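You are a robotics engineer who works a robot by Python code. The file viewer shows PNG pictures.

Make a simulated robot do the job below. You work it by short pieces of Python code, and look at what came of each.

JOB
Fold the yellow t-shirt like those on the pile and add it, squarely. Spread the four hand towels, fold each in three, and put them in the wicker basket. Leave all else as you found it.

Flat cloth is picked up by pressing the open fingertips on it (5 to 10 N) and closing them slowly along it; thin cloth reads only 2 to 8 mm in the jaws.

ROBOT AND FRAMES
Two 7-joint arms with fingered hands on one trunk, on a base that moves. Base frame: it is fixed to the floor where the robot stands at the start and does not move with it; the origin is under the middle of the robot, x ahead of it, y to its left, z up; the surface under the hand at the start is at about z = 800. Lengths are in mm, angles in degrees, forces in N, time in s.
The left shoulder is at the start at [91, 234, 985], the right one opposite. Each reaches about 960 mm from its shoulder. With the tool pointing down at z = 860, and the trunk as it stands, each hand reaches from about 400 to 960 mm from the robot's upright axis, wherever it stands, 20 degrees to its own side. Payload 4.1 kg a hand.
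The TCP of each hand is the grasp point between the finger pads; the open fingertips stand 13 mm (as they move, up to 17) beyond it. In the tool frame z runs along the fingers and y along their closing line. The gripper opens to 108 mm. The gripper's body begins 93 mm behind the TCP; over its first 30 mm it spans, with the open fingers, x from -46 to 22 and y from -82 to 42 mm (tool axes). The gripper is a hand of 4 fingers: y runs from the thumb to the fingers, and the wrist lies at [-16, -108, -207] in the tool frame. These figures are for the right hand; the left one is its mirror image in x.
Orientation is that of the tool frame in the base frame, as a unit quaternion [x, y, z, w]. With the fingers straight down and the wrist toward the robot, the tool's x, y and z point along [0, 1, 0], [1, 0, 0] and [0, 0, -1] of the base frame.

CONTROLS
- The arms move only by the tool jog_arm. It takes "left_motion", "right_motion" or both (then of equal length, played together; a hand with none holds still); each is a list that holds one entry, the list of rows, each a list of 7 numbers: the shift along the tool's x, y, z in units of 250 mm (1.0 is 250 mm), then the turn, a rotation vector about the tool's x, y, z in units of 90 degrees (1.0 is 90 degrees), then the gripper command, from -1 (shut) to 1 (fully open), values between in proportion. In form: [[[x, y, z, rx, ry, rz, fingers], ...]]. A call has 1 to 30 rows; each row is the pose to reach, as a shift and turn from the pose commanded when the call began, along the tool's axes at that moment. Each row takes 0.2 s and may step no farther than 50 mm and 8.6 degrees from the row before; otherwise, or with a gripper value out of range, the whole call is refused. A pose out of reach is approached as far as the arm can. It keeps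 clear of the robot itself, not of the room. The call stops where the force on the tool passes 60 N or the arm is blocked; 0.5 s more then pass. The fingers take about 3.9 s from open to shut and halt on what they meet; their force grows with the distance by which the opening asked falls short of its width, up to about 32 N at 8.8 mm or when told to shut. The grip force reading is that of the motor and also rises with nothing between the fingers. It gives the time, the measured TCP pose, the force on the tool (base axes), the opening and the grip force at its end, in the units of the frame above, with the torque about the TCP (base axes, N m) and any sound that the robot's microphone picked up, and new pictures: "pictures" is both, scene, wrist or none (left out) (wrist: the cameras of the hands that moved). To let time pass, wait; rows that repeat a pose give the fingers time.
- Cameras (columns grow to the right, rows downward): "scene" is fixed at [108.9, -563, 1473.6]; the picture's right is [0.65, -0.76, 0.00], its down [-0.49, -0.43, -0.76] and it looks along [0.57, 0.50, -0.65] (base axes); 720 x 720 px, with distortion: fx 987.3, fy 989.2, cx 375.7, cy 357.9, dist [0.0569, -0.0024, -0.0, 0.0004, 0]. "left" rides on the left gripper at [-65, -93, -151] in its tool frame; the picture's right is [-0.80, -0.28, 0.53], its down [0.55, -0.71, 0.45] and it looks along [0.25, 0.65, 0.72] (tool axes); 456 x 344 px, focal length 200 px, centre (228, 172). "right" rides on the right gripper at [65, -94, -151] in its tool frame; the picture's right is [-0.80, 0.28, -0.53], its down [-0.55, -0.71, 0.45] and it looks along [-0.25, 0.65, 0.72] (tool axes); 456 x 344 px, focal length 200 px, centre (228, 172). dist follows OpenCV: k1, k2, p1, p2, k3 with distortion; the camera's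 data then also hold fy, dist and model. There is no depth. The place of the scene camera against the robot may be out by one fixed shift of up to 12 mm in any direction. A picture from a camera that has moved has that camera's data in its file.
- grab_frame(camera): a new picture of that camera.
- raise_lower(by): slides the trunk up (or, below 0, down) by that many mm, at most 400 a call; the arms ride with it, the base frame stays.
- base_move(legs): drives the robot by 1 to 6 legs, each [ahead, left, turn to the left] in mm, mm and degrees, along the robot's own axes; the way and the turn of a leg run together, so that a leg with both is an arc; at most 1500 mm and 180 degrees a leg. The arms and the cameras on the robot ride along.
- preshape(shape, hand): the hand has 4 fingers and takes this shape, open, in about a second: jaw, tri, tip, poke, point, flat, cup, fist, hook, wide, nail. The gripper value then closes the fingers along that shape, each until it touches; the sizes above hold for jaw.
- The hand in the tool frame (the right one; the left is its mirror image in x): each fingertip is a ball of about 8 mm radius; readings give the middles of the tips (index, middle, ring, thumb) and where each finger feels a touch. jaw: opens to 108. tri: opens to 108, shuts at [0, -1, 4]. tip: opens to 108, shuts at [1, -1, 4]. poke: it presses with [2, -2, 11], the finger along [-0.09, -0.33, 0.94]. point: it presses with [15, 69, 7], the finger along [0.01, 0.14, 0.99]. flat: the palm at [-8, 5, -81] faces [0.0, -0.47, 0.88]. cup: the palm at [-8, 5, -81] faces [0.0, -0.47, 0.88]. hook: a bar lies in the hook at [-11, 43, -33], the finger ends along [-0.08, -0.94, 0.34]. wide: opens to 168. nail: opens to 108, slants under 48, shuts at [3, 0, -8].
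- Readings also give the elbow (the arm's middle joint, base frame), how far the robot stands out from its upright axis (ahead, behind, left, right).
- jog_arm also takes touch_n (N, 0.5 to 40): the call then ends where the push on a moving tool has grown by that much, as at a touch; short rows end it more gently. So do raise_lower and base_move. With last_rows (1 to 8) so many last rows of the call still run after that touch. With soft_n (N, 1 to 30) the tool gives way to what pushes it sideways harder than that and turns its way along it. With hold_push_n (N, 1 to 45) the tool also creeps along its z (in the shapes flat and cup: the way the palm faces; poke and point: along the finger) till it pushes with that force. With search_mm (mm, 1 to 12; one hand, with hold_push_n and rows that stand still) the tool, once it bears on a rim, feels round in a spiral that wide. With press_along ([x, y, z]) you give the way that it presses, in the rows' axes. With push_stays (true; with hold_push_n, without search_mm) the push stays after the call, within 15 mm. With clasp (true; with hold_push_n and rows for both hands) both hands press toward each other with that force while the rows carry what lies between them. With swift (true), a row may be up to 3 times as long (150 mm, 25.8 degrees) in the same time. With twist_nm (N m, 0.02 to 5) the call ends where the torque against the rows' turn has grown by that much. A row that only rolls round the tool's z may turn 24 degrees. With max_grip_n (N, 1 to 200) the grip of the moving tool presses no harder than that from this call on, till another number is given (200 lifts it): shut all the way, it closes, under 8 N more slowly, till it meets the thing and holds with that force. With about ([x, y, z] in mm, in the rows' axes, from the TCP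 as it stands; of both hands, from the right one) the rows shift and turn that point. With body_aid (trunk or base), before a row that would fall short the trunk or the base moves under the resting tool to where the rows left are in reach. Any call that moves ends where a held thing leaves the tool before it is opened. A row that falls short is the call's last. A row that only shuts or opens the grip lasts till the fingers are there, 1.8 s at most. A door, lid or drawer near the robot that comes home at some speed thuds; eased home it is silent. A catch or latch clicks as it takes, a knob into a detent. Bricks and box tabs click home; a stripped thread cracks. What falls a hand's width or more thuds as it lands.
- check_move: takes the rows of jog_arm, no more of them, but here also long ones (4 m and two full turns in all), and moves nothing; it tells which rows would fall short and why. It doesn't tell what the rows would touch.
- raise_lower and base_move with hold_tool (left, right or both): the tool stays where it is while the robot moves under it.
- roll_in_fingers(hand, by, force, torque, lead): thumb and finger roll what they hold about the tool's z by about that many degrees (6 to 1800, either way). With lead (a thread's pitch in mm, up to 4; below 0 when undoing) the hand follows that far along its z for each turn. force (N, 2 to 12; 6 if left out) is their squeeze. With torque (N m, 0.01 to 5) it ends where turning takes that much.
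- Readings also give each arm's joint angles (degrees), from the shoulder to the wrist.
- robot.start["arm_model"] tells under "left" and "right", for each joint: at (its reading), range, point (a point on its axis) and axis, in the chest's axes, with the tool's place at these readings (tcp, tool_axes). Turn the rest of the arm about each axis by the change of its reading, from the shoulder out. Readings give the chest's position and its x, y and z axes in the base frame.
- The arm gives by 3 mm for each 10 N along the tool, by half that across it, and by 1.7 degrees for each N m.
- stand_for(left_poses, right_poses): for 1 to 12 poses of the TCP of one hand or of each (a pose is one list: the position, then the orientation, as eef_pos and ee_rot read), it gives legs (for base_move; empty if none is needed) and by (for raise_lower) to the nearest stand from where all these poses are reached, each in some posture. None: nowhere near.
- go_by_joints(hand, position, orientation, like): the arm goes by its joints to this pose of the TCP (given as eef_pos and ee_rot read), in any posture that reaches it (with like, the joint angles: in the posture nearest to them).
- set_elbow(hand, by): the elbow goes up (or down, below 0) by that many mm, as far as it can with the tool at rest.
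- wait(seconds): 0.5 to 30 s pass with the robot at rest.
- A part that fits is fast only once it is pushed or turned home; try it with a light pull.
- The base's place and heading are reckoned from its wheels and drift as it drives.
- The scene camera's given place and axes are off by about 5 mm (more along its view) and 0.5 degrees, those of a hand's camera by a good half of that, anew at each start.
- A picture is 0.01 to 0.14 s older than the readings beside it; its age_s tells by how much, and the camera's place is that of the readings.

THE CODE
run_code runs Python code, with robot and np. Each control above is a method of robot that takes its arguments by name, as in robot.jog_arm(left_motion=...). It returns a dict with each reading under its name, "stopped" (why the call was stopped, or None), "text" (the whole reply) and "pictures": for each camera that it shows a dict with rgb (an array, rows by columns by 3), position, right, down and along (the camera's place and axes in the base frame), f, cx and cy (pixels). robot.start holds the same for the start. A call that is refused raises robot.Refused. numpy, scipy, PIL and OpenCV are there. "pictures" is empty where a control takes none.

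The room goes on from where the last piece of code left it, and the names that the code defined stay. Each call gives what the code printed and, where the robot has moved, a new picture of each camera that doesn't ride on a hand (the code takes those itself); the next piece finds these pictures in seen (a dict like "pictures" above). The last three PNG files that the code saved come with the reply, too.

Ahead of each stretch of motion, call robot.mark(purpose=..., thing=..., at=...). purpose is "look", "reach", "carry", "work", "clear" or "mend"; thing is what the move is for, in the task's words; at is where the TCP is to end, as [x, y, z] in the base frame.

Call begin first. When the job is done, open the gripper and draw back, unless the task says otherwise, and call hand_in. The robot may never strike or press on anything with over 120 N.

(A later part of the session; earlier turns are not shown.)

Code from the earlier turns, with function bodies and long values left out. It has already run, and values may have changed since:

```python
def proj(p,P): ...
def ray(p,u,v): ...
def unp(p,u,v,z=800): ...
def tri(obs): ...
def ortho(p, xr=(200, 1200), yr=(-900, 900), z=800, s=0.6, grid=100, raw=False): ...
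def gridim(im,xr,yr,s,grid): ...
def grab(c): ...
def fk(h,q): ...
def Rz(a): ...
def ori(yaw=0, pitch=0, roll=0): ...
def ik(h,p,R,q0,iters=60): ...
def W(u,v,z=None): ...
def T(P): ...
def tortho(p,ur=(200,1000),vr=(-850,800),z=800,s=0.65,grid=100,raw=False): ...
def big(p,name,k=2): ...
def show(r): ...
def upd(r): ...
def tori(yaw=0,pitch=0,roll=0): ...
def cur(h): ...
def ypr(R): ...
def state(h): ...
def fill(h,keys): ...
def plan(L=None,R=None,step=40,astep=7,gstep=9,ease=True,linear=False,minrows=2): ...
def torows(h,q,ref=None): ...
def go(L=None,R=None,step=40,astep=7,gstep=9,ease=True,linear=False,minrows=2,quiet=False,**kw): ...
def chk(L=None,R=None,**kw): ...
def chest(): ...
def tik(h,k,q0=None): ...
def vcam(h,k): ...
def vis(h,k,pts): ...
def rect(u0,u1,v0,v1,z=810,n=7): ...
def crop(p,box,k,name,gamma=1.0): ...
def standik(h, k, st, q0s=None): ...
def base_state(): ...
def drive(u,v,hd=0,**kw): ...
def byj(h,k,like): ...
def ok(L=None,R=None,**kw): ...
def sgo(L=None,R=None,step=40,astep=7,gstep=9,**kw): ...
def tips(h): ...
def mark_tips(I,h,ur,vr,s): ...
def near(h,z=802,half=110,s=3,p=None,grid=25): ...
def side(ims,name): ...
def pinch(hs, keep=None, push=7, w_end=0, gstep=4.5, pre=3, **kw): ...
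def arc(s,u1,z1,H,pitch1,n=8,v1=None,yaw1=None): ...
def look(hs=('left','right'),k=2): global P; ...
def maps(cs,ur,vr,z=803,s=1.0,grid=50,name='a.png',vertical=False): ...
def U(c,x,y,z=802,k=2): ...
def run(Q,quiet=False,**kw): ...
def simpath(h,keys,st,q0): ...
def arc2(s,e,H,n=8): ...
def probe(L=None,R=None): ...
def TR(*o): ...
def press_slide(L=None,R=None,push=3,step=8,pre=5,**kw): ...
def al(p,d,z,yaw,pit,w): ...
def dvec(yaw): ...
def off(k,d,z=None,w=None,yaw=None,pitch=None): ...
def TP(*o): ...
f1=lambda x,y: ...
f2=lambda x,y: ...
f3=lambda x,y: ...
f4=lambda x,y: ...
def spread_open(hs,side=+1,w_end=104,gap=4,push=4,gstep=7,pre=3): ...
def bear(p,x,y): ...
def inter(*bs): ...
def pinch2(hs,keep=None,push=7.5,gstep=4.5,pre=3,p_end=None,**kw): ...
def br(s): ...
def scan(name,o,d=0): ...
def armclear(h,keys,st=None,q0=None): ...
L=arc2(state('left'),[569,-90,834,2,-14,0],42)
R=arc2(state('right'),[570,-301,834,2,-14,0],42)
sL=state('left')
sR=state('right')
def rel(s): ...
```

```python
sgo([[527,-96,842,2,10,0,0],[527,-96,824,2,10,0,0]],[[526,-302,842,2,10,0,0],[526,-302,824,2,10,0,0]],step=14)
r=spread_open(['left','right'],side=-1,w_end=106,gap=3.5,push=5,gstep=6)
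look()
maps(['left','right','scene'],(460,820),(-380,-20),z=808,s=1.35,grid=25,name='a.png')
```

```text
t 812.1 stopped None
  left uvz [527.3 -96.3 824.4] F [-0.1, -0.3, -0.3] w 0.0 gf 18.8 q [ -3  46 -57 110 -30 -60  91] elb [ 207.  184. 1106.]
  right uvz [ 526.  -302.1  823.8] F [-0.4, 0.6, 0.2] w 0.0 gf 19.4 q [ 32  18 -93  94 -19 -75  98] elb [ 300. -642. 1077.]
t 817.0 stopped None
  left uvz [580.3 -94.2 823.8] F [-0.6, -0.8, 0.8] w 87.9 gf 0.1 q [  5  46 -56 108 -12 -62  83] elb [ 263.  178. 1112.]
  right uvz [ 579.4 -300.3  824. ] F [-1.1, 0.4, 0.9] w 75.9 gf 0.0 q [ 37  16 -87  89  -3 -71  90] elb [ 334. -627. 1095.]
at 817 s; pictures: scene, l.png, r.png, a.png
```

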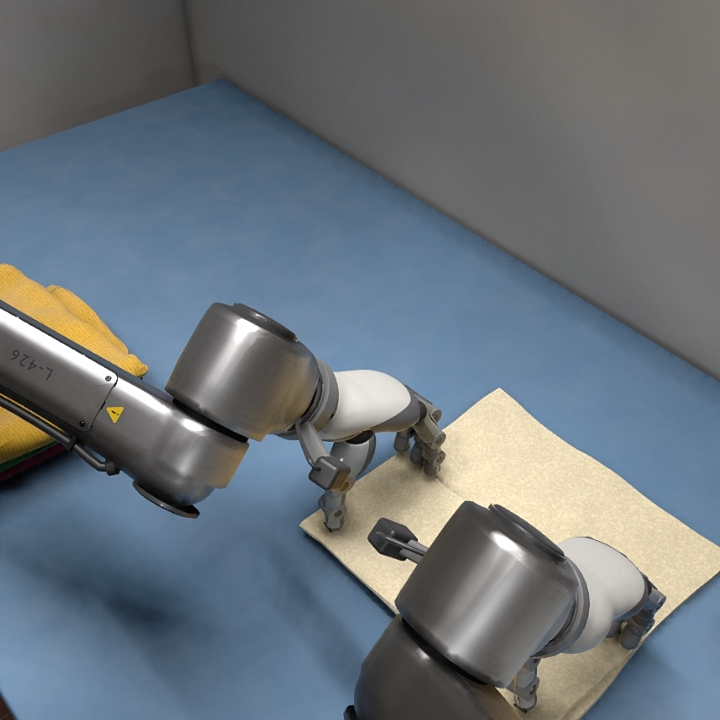

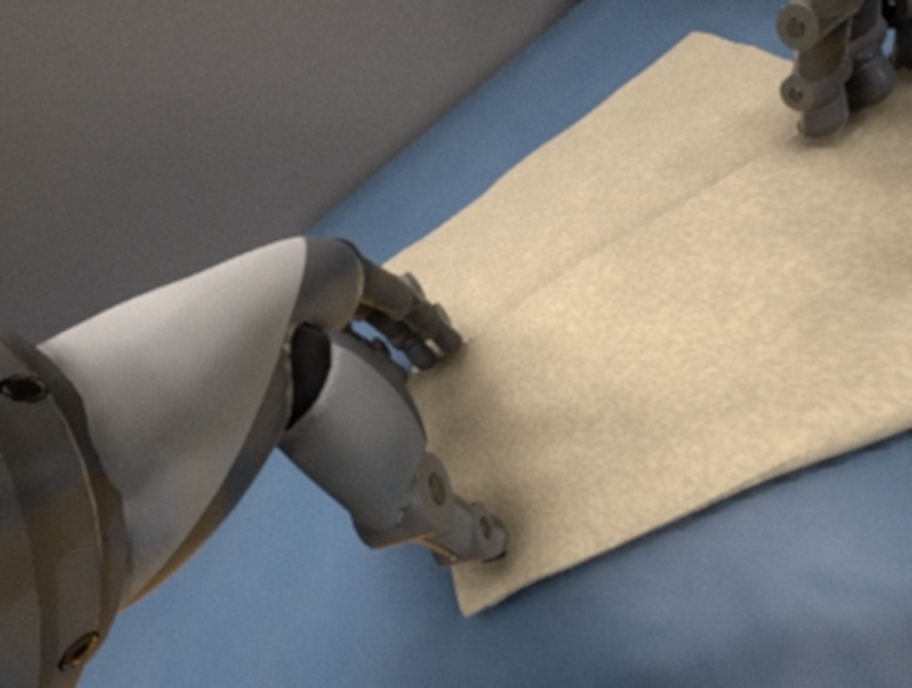

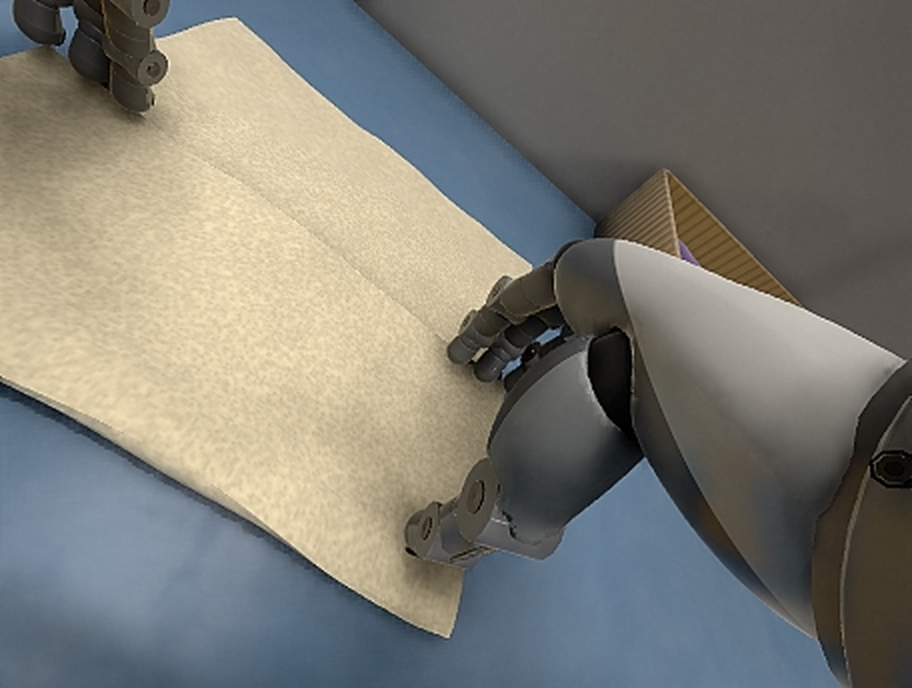

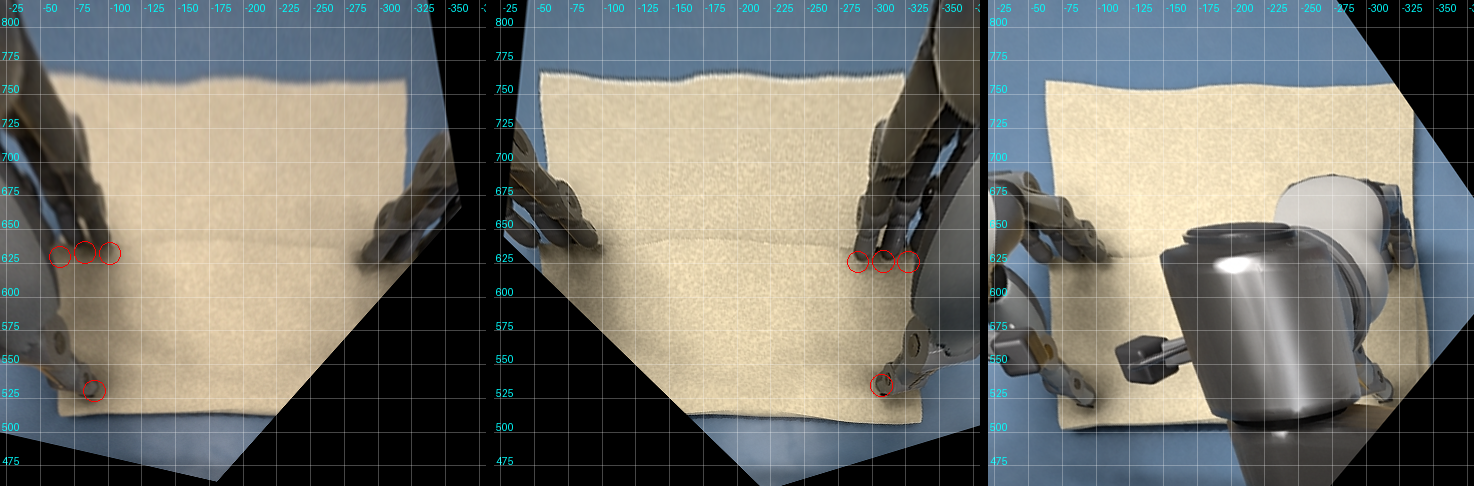

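```python
robot.mark(purpose='reach',thing='beige hand towel, far corners',at=[float(x) for x in W(733,-82,817)])
L=[[584,-94,846,2,2,0,92],[670,-87,858,2,2,0,66],[730,-82,843,2,2,0,47]]
R=[[583,-300,846,2,2,0,92],[670,-300,858,2,2,0,66],[730,-299,843,2,2,0,47]]
sgo(L,R,step=27,gstep=9)
look()
maps(['left','right','scene'],(480,820),(-380,-20),z=803,s=1.35,grid=25,name='a.png')
```

```text
t 819.4 stopped None
  left uvz [729.6 -81.5 846.1] F [-0.9, -0.7, -0.2] w 49.6 gf 0.0 q [ 21  44 -53  93   6 -56  74] elb [ 362.  145. 1133.]
  right uvz [ 730.  -298.7  845.3] F [0.3, 0.2, 0.1] w 49.3 gf 7.7 q [ 49   8 -82  66  11 -56  81] elb [ 402. -571. 1145.]
at 819 s; pictures: scene, l.png, r.png, a.png
```

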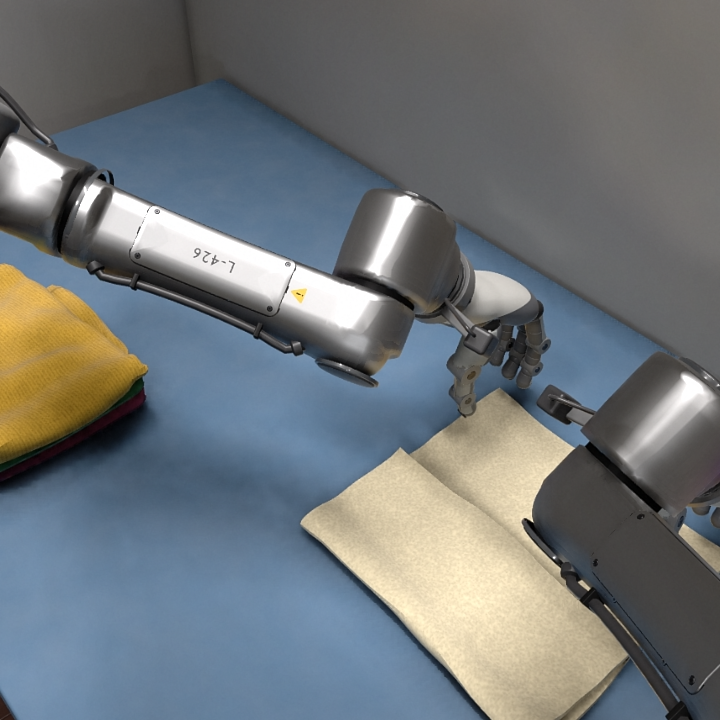

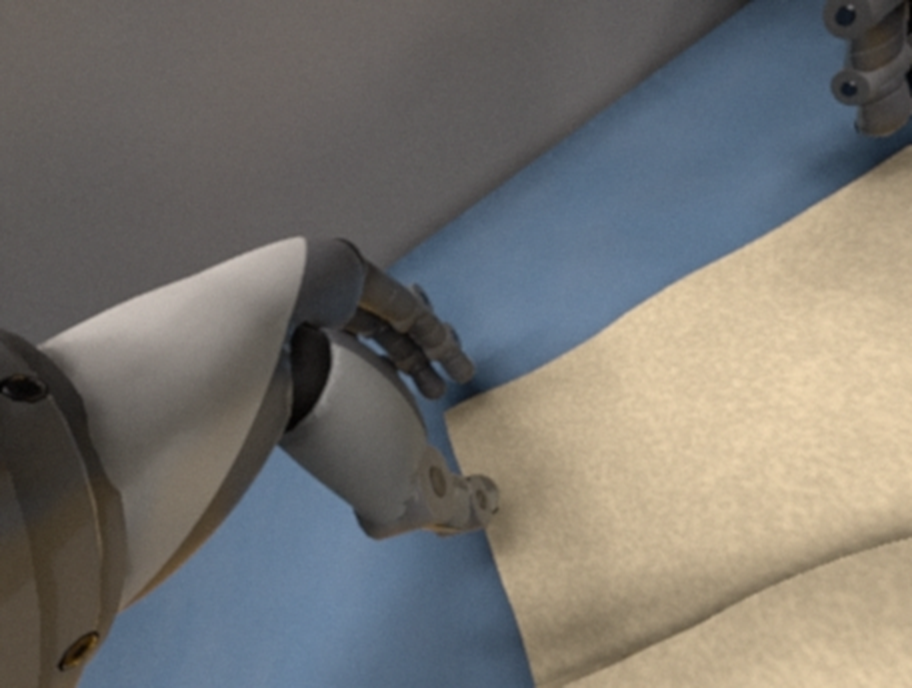

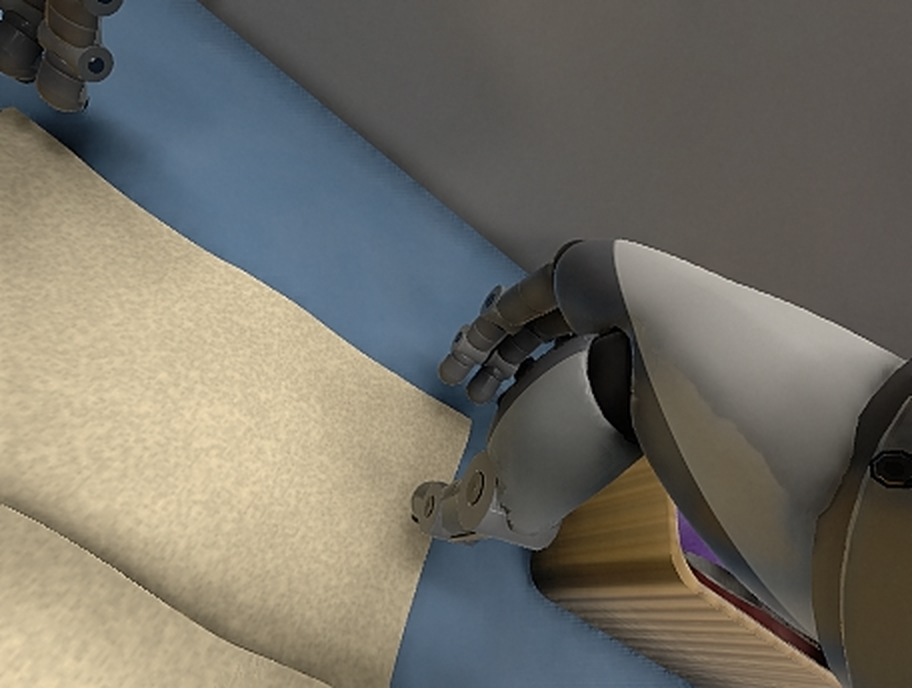

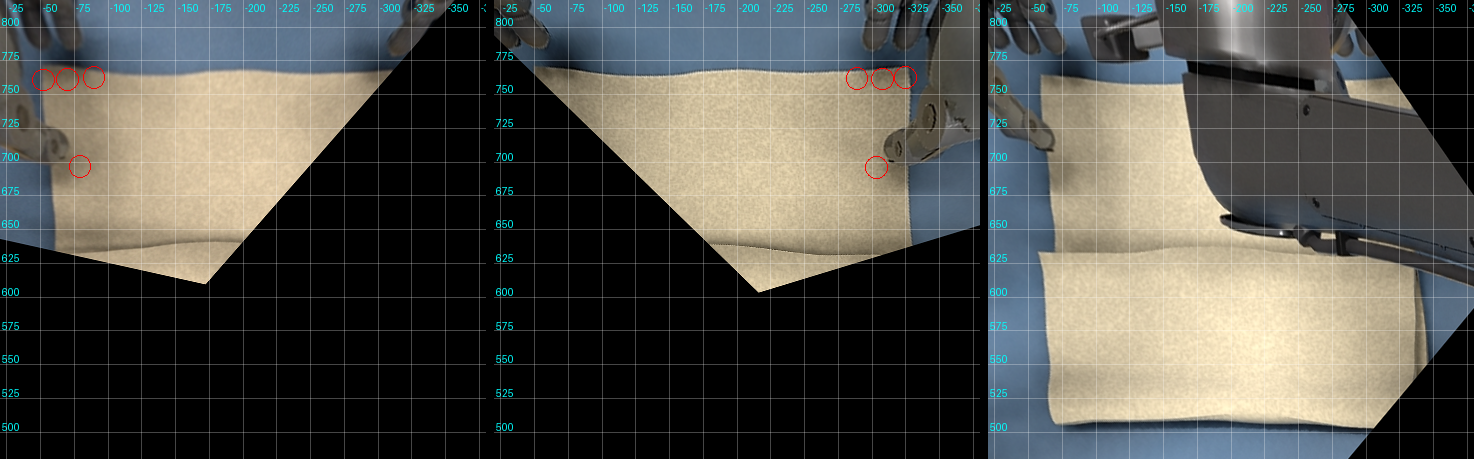

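```python
sgo([[731,-83,817,2,2,0,47]],[[732,-299,817,2,2,0,47]],step=15)
r=pinch2(['left','right'],keep={'left':-0.8,'right':-0.8},push=7.5,p_end=4,max_grip_n=19)
look()
maps(['left','right','scene'],(480,820),(-380,-20),z=803,s=1.35,grid=25,name='a.png')
```

```text
t 820.6 stopped None
  left uvz [731.7 -83.1 817.1] F [0.7, -0.7, 0.9] w 47.0 gf 0.0 q [ 21  42 -54  87   3 -51  75] elb [ 361.  133. 1122.]
  right uvz [ 731.7 -299.4  817.1] F [-0.4, 0.3, 0.5] w 46.8 gf 0.0 q [ 48   6 -82  59  10 -51  82] elb [ 396. -554. 1136.]
t 824.3 stopped None
  left uvz [715.6 -84.2 812.8] F [2.9, -1.4, 8.1] w 15.1 gf 18.8 q [ 18  41 -54  88  -2 -50  77] elb [ 342.  136. 1113.]
  right uvz [ 715.8 -300.2  814.3] F [1.9, -0.3, 8.0] w 11.5 gf 19.0 q [ 45   7 -82  62   4 -53  85] elb [ 383. -565. 1124.]
['left_fingertips: [[-7.5, 14.4, 4.3], [9.8, 15.7, 4.1], [27.0, 11.1, 0.2], [-1.6, -2.8, -1.2]]', 'right_fingertips: [[9.1, 13.5, 4.1], [-9.1, 13.9, 4.0], [-27.1, 7.3, 1.1], [2.2, -3.7, -0.6]]']
at 824 s; pictures: scene, l.png, r.png, a.png
```

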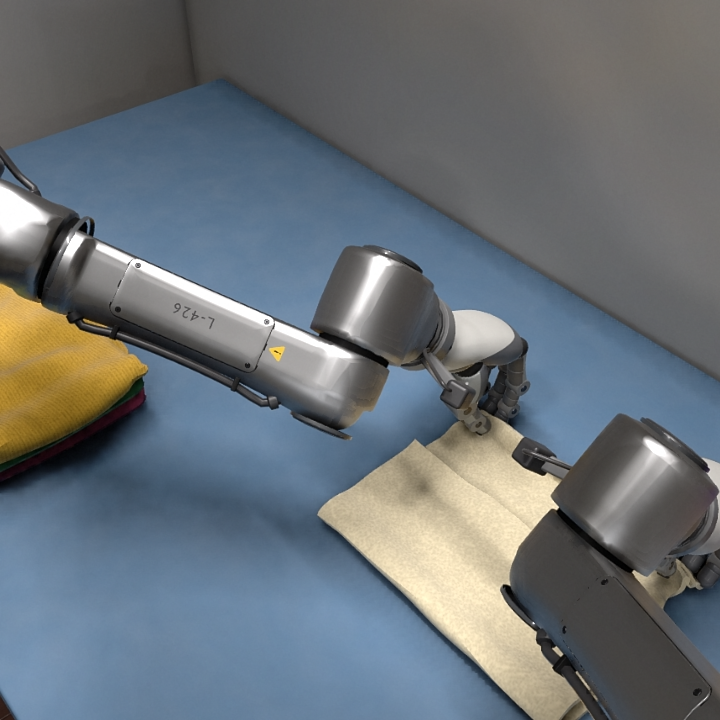

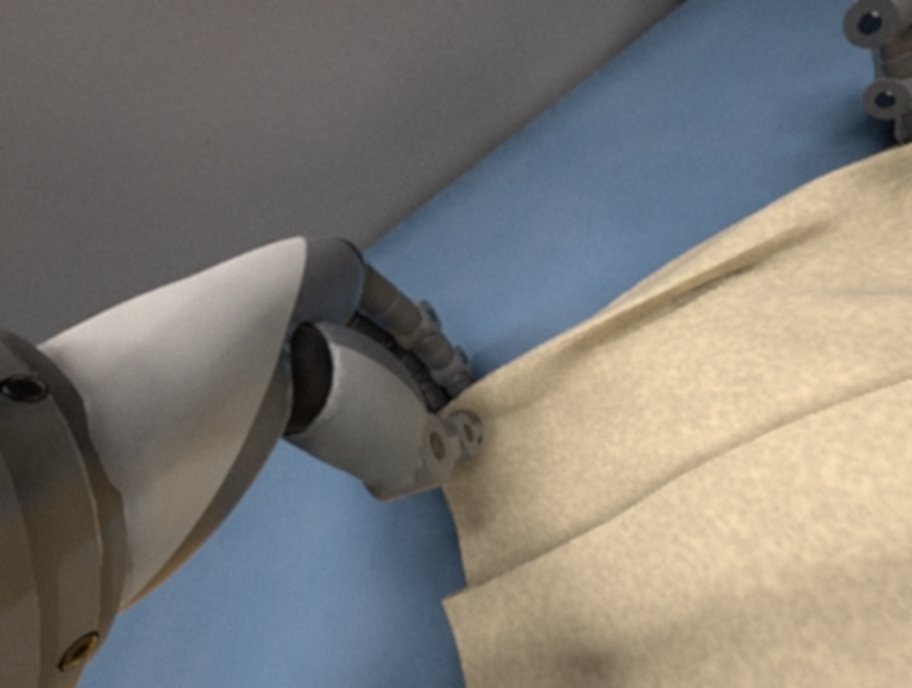

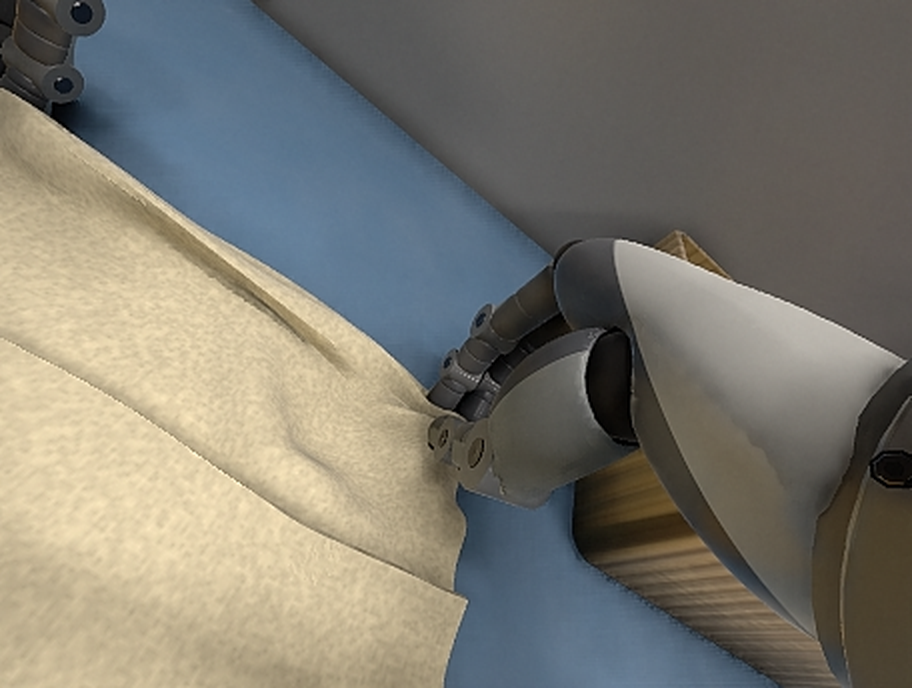

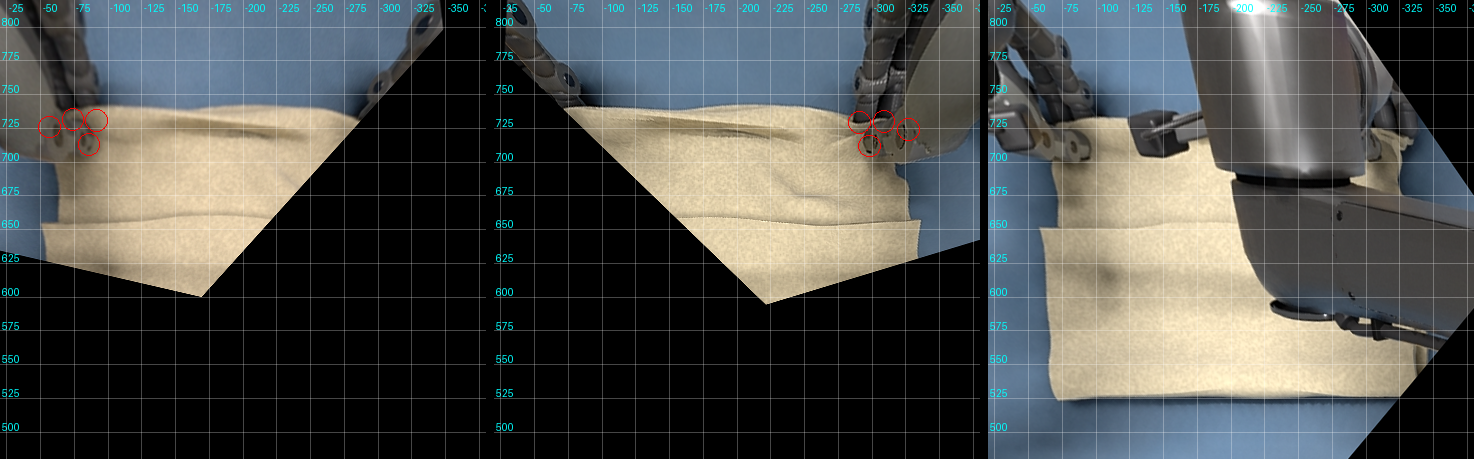

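```python
robot.mark(purpose='work',thing='beige hand towel, fold the far third',at=[float(x) for x in W(600,-88,836)])
L=arc2(state('left'),[600,-88,836,1,15,0],38); R=arc2(state('right'),[600,-304,836,1,15,0],38)
sgo(L,R,step=16)
look()
maps(['left','right','scene'],(480,760),(-380,-20),z=816,s=1.35,grid=25,name='a.png')
```

```text
t 827.0 stopped None
  left uvz [598.3 -88.1 836.6] F [0.4, -0.7, 0.1] w 9.2 gf 19.5 q [  0  43 -51 104 -30 -54  88] elb [ 229.  172. 1098.]
  right uvz [ 598.8 -303.4  835.9] F [0.2, 1.9, 1.7] w 3.9 gf 19.2 q [ 34  16 -87  86 -21 -69  96] elb [ 314. -627. 1081.]
at 827 s; pictures: scene, l.png, r.png, a.png
```

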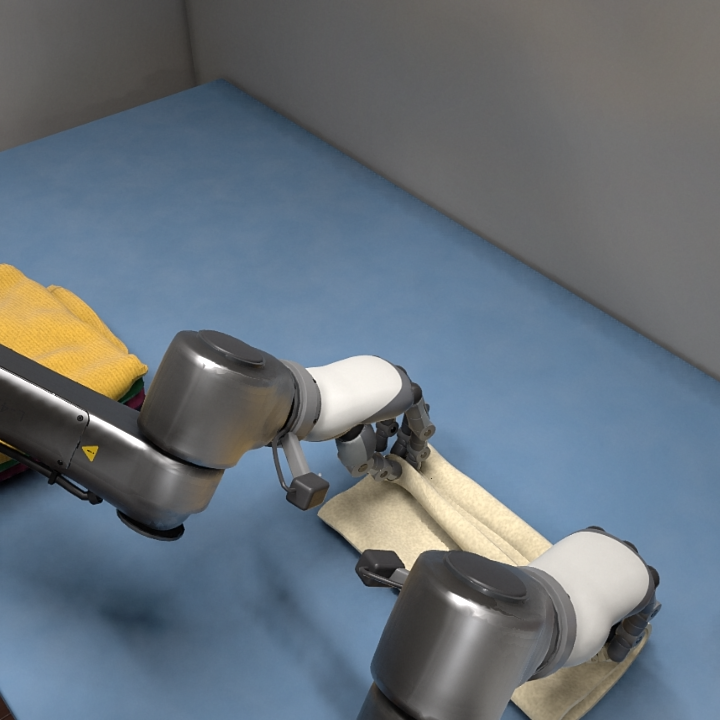

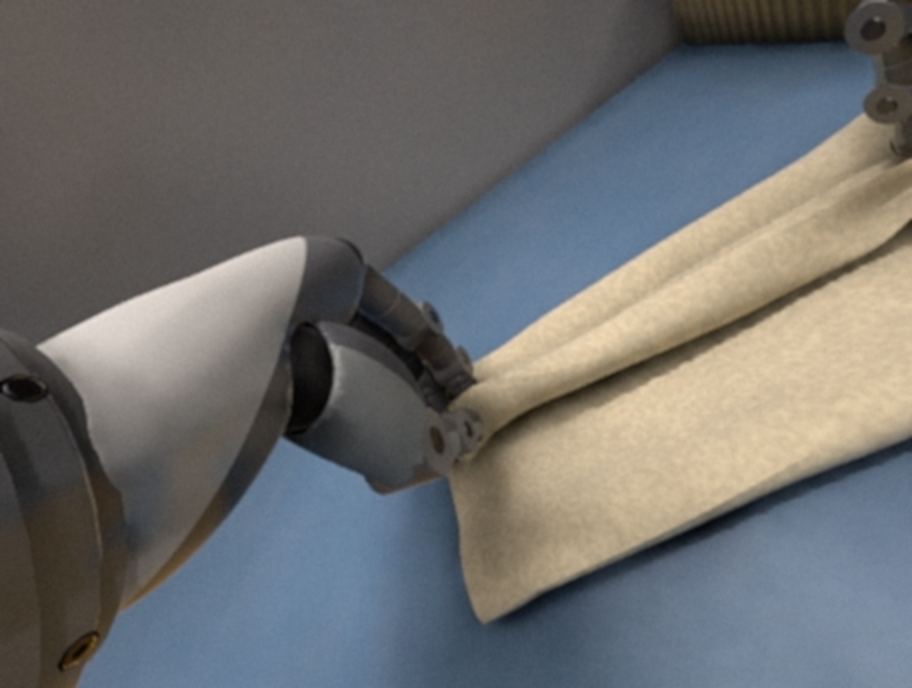

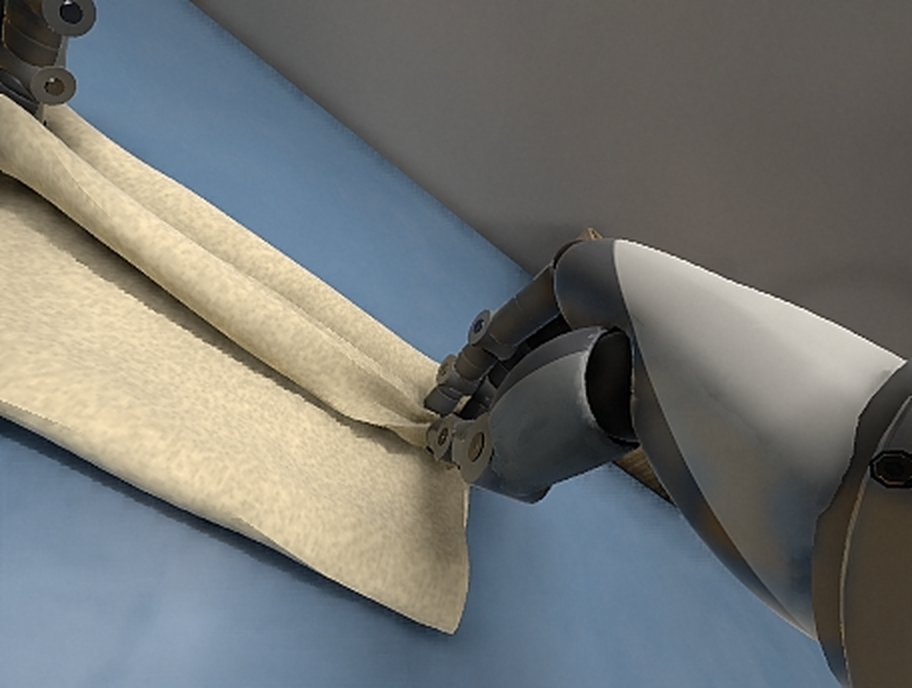

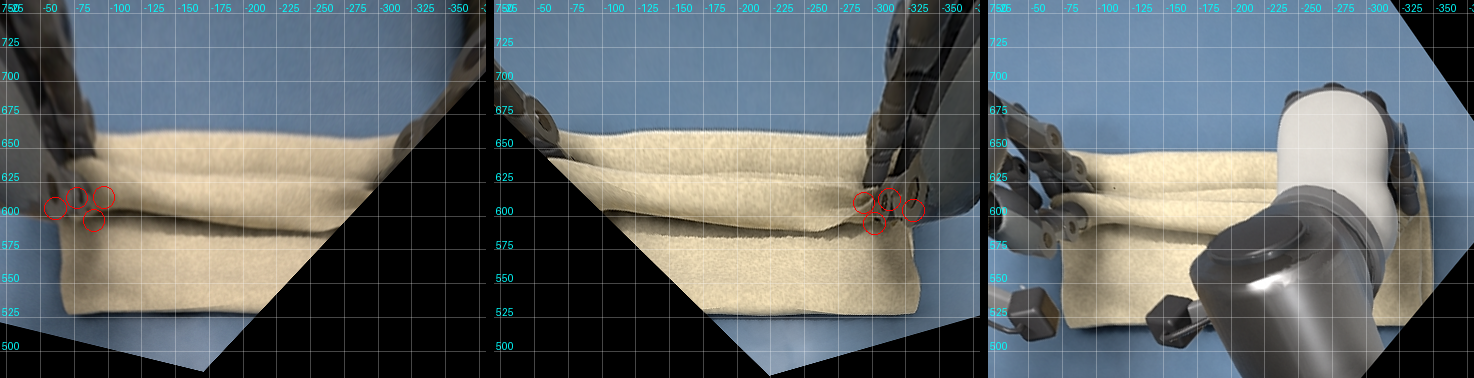

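```python
robot.mark(purpose='work',thing='beige hand towel, turn the top hem down',at=[float(x) for x in W(642,-90,825)])
sL=state('left'); sR=state('right')
def rel(s): return [off(s,0,z=837,w=14,pitch=11),off(s,1,z=841,w=28,pitch=6),off(s,7,z=872,w=28,pitch=0),off(s,43,z=866,w=0,pitch=-10)]
sgo(rel(sL),rel(sR),step=14,gstep=7)
look()
maps(['left','right','scene'],(480,760),(-380,-20),z=820,s=1.35,grid=25,name='a.png')
```

```text
t 829.9 stopped None
  left uvz [641.9 -87.5 866.3] F [-1.2, 0.1, 0.7] w 2.2 gf 0.1 q [ 18  49 -52 108  18 -69  70] elb [ 342.  175. 1146.]
  right uvz [ 641.7 -303.   866.2] F [0.4, 1.5, 1.3] w 0.0 gf 0.1 q [ 45  13 -76  85  20 -73  75] elb [ 382. -605. 1130.]
at 830 s; pictures: scene, l.png, r.png, a.png
```

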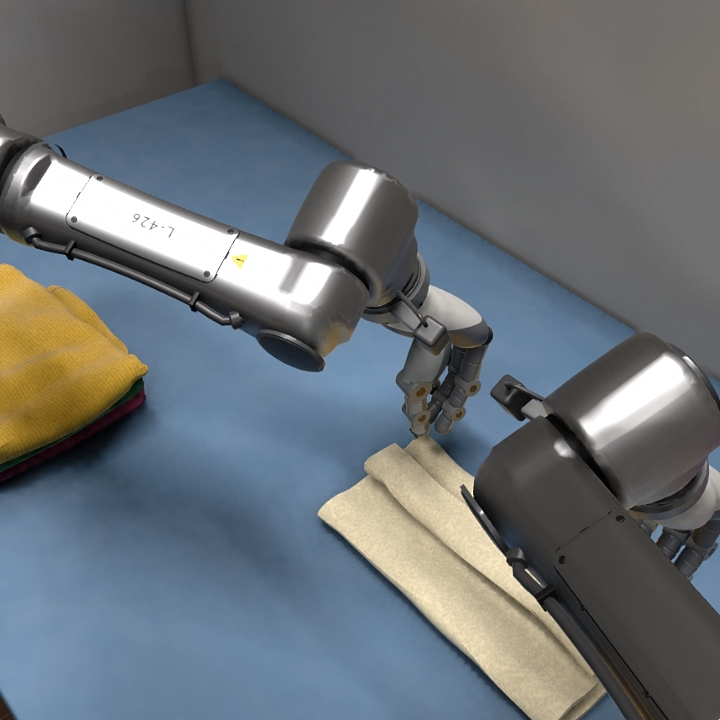

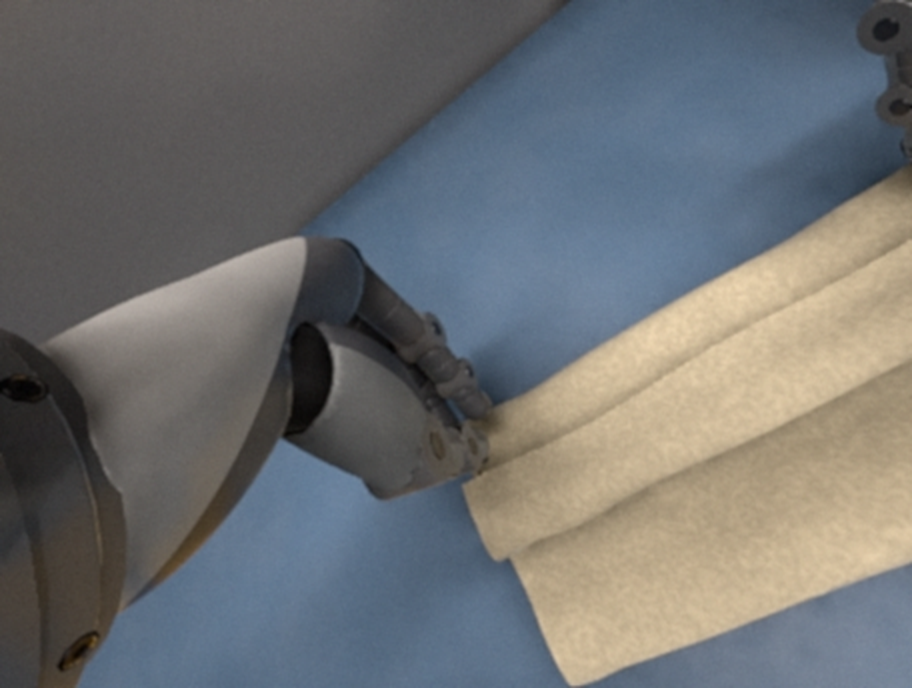

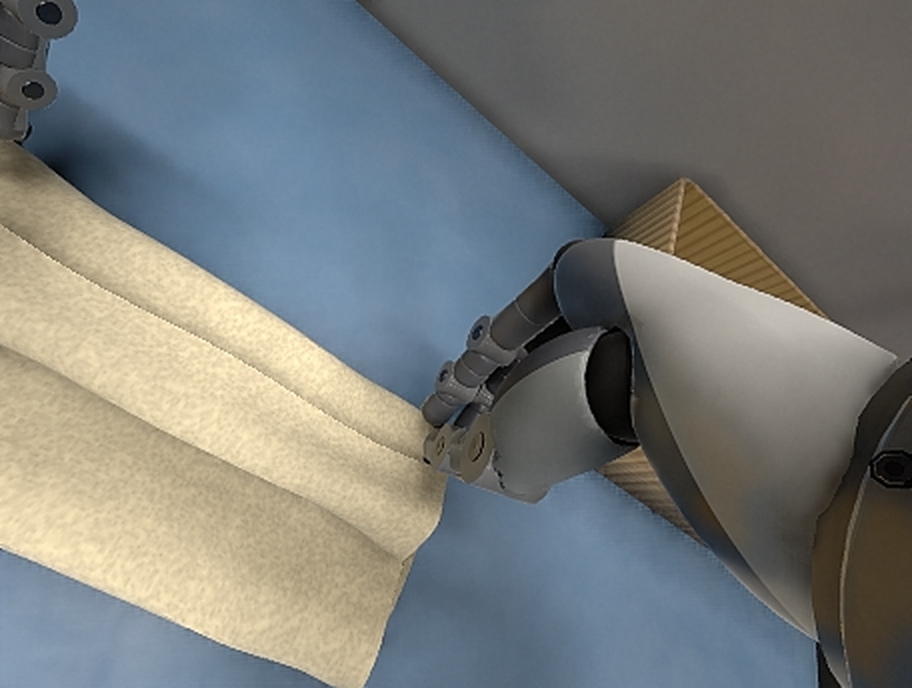

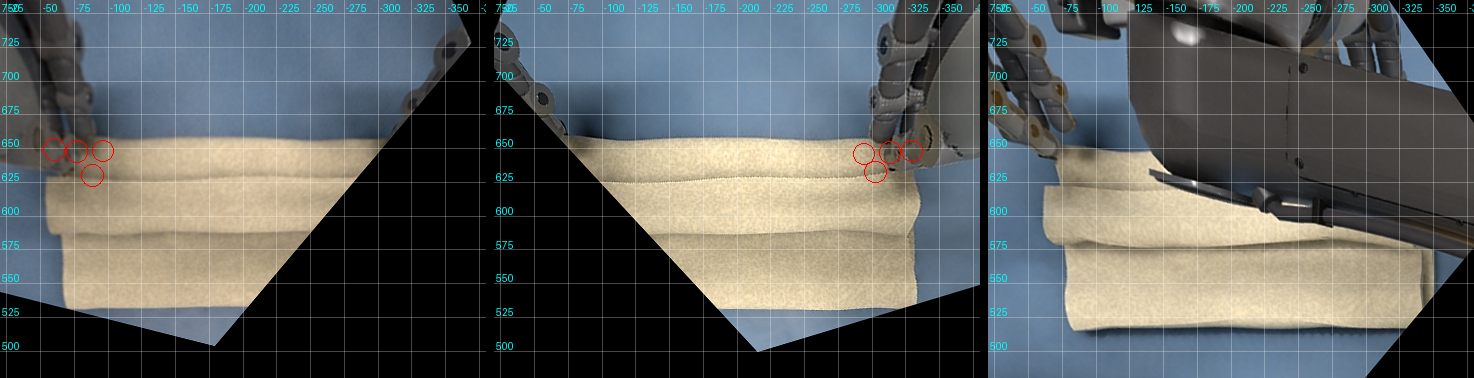

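```python
sgo([[642,-92,845,1,-10,0,0],[642,-92,825,1,-10,0,0]],[[642,-301,845,1,-10,0,0],[642,-301,825,1,-10,0,0]],step=14)
r=spread_open(['left','right'],side=+1,w_end=104,gap=3.5,push=5,gstep=6)
look()
maps(['left','right','scene'],(460,740),(-380,-20),z=814,s=1.35,grid=25,name='a.png')
```

```text
t 831.2 stopped None
  left uvz [641.7 -92.2 825.1] F [-0.4, -0.9, 2.1] w 0.0 gf 19.0 q [ 17  46 -54 102  15 -63  71] elb [ 338.  160. 1131.]
  right uvz [ 642.  -301.4  824.9] F [0.4, 1.4, 2.1] w 0.0 gf 19.3 q [ 44  10 -79  77  18 -68  76] elb [ 376. -589. 1121.]
t 836.1 stopped None
  left uvz [589.6 -92.4 824.8] F [-1.0, -0.5, 1.6] w 101.9 gf 0.1 q [  6  46 -53 108  -5 -62  77] elb [ 271.  174. 1112.]
  right uvz [ 590.2 -302.4  825.2] F [1.3, 0.8, 1.7] w 105.3 gf 0.0 q [ 36  14 -82  88   0 -72  84] elb [ 330. -616. 1089.]
at 836 s; pictures: scene, l.png, r.png, a.png
```

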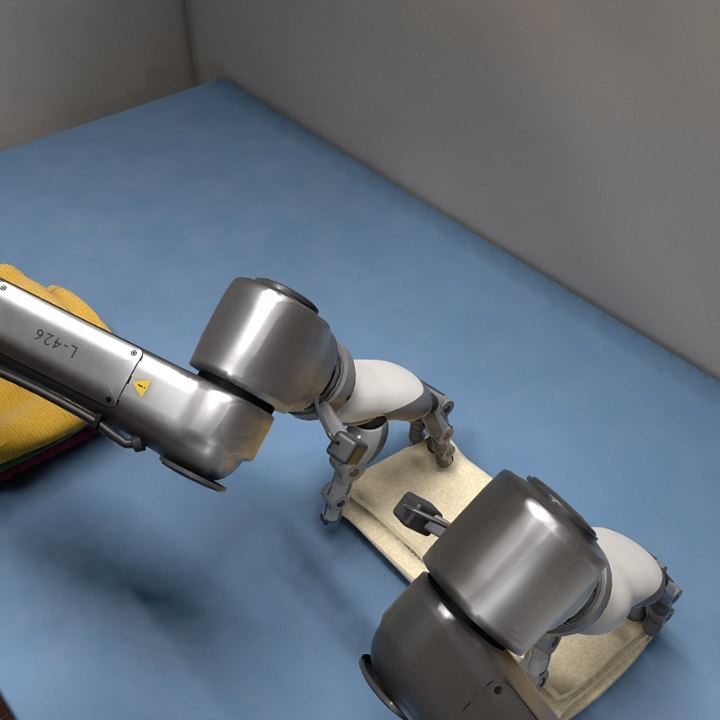

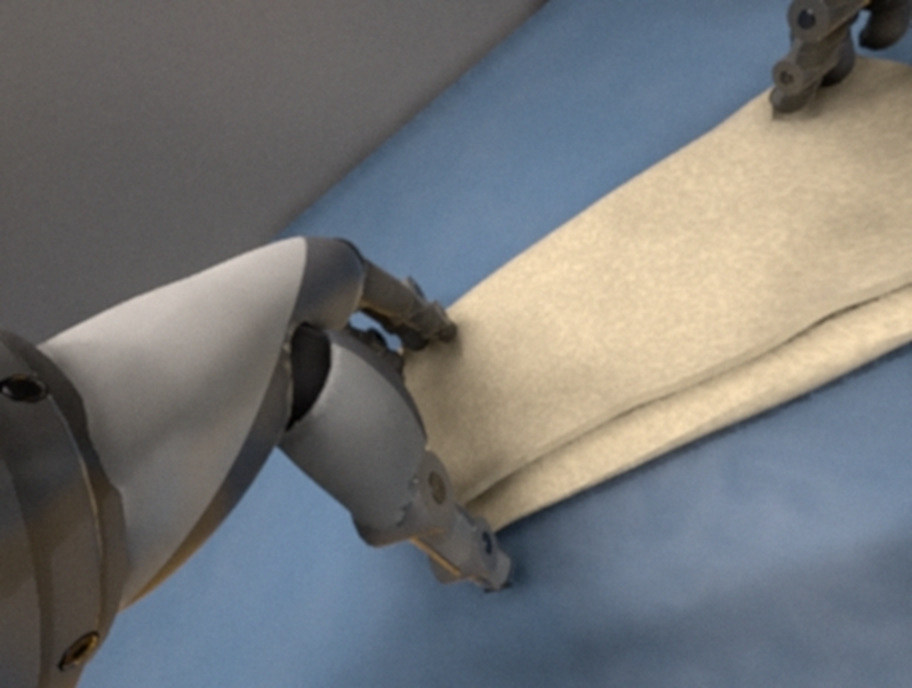

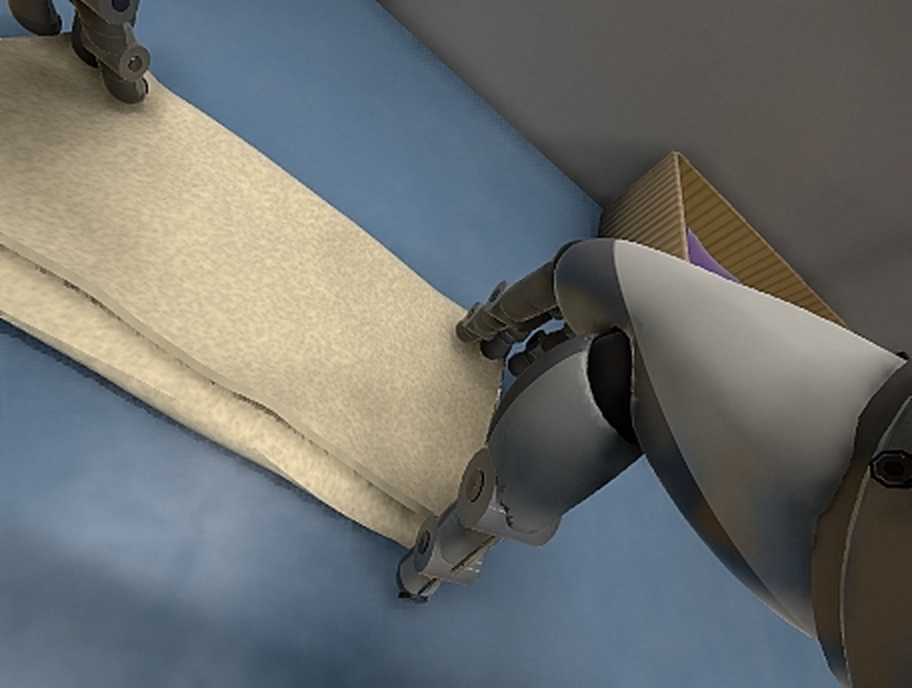

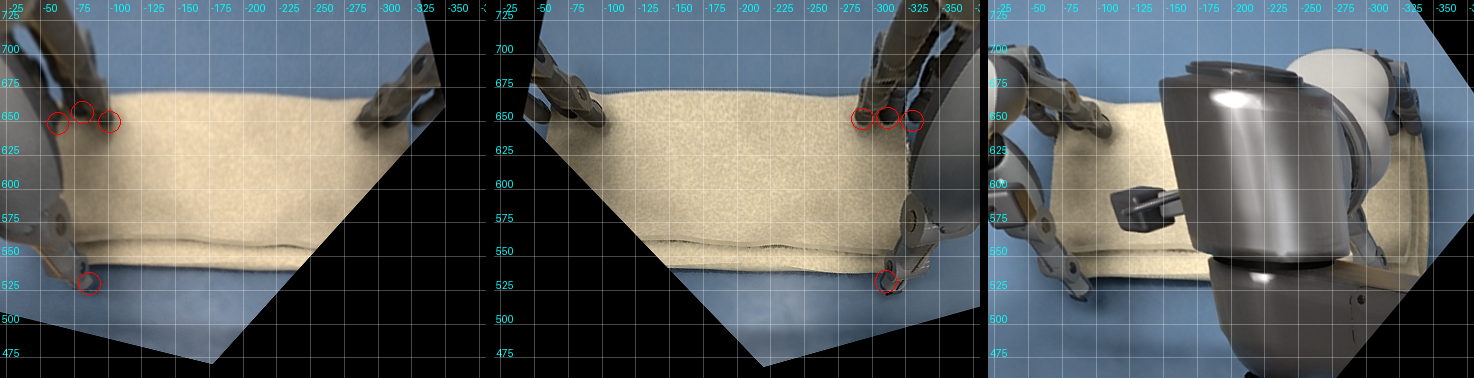

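```python
Rp=[[596,-295,820,0,9,0,0],[615,-297,925,0,4,0,0],[622,-388,1000,3,2,0,0],[690,-588,1030,8,0,0,0],[790,-652,1030,10,0,0,0],[846,-652,980,10,0,0,0],[864,-652,950,10,0,0,0],[795,-652,885,10,0,0,0],[752,-652,893,10,-11,0,0],[735,-642,995,14,-8,0,0]]
armclear('right',Rp)
```

```text
right [ 596 -295  820    0    9    0] [ 33  13 -85  83 -14 -68  92] 0 elb [ 316. -609. 1077.] wr [ 457. -311. 1008.] rack 896 vmax -311
   right [ 615 -297  925    0    4    0] [ 40  15 -77  99   0 -82  82] 0 elb [ 357. -623. 1110.] wr [ 493. -313. 1124.] rack 901 vmax -312
   right [ 622 -388 1000    3    2    0] [ 42  29 -70 115  12 -84  74] 0 elb [ 359. -711. 1153.] wr [ 508. -410. 1203.] rack 924 vmax -337
   right [ 690 -588 1030    8    0    0] [ 44  52 -60 110  35 -61  54] 0 elb [ 318. -831. 1245.] wr [ 585. -619. 1237.] rack 924 vmax -460
   right [ 790 -652 1030   10    0    0] [ 53  48 -62  86  51 -49  35] 0 elb [ 367. -806. 1272.] wr [ 686. -687. 1237.] rack 924 vmax -468
   right [ 846 -652  980   10    0    0] [ 57  38 -64  64  57 -42  24] 0 elb [ 411. -746. 1256.] wr [ 742. -687. 1187.] rack 924 vmax -468
   right [ 864 -652  950   10    0    0] [ 58  32 -65  51  61 -38  17] 0 elb [ 430. -710. 1247.] wr [ 760. -687. 1157.] rack 924 vmax -468
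   right [ 795 -652  885   10    0    0] [ 47  37 -65  65  47 -35  29] 0 elb [ 373. -750. 1202.] wr [ 691. -687. 1092.] rack 924 vmax -468
   right [ 752 -652  893   10  -11    0] [ 49  40 -67  72  54 -47  29] 0 elb [ 374. -767. 1222.] wr [ 689. -679. 1117.] rack 924 vmax -468
   right [ 735 -642  995   14   -8    0] [ 51  50 -64  91  55 -54  32] 0 elb [ 354. -815. 1268.] wr [ 663. -677. 1215.] rack 924 vmax -468
at 836 s; pictures: none, as the robot has not moved
```

```python
robot.mark(purpose='reach',thing='folded beige hand towel, near edge',at=[float(x) for x in W(573,-105,821)])
L=[[586,-94,838,1,3,0,98],[578,-100,843,1,7,0,78],[572,-105,842,0,9,0,62]]
R=[[586,-301,838,1,3,0,98],[576,-298,843,1,7,0,78],[569,-295,842,0,9,0,62]]
sgo(L,R,step=16,gstep=9)
r=upd(robot.set_elbow(hand='right',by=80)); show(r)
armclear('right',Rp)
look()
maps(['left','right','scene'],(460,740),(-380,-20),z=812,s=1.35,grid=25,name='a.png')
```

```text
t 837.9 stopped None
  left uvz [ 572.2 -105.   844.7] F [0.9, -1.3, -0.3] w 64.1 gf 0.0 q [  0  44 -53 111 -22 -60  82] elb [ 231.  172. 1099.]
  right uvz [ 568.7 -294.8  844.5] F [0.3, 0.2, -0.3] w 63.6 gf 0.1 q [ 31  15 -84  92 -15 -74  90] elb [ 303. -623. 1073.]
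t 839.0 stopped None
  left uvz [ 572.3 -104.8  844.6] F [-0.3, -1.2, -0.6] w 60.8 gf 0.1 q [  0  44 -53 111 -22 -60  82] elb [ 230.  172. 1099.]
  right uvz [ 568.4 -294.8  844.1] F [-0.1, -0.1, -0.5] w 61.3 gf 0.1 q [  52   16 -108   95   -2  -77  116] elb [ 405. -625. 1159.]
   right [ 596 -295  820    0    9    0] [  52   14 -108   86   -2  -71  116] 0 elb [ 408. -611. 1156.] wr [ 457. -311. 1008.] rack 885 vmax -311
   right [ 615 -297  925    0    4    0] [  61   20 -100  102   13  -77  108] 0 elb [ 446. -635. 1220.] wr [ 493. -313. 1124.] rack 901 vmax -312
   right [ 622 -388 1000    3    2    0] [ 66  37 -97 117  19 -73 102] 0 elb [ 437. -731. 1291.] wr [ 508. -410. 1203.] rack 924 vmax -337
   right [ 690 -588 1030    8    0    0] [ 70  60 -99 110  31 -42  80] 0 elb [ 365. -838. 1378.] wr [ 585. -619. 1237.] rack 924 vmax -460
   right [ 790 -652 1030   10    0    0] [  78   54 -106   86   53  -26   61] 0 elb [ 405. -802. 1397.] wr [ 686. -687. 1237.] rack 924 vmax -468
   right [ 846 -652  980   10    0    0] [  77   41 -111   66   71  -18   47] 0 elb [ 450. -738. 1362.] wr [ 742. -687. 1187.] rack 924 vmax -468
   right [ 864 -652  950   10    0    0] [  75   34 -111   54   86  -17   31] 0 elb [ 464. -703. 1332.] wr [ 760. -686. 1157.] rack 924 vmax -468
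   right [ 795 -652  885   10    0    0] [  63   41 -103   65   46  -17   60] 0 elb [ 415. -757. 1281.] wr [ 692. -687. 1092.] rack 924 vmax -468
   right [ 752 -652  893   10  -11    0] [  72   42 -113   73   66  -22   52] 0 elb [ 433. -756. 1332.] wr [ 689. -679. 1117.] rack 924 vmax -468
   right [ 735 -642  995   14   -8    0] [  80   54 -111   92   59  -27   56] 0 elb [ 406. -801. 1406.] wr [ 663. -677. 1215.] rack 924 vmax -468
at 839 s; pictures: scene, l.png, r.png, a.png
```

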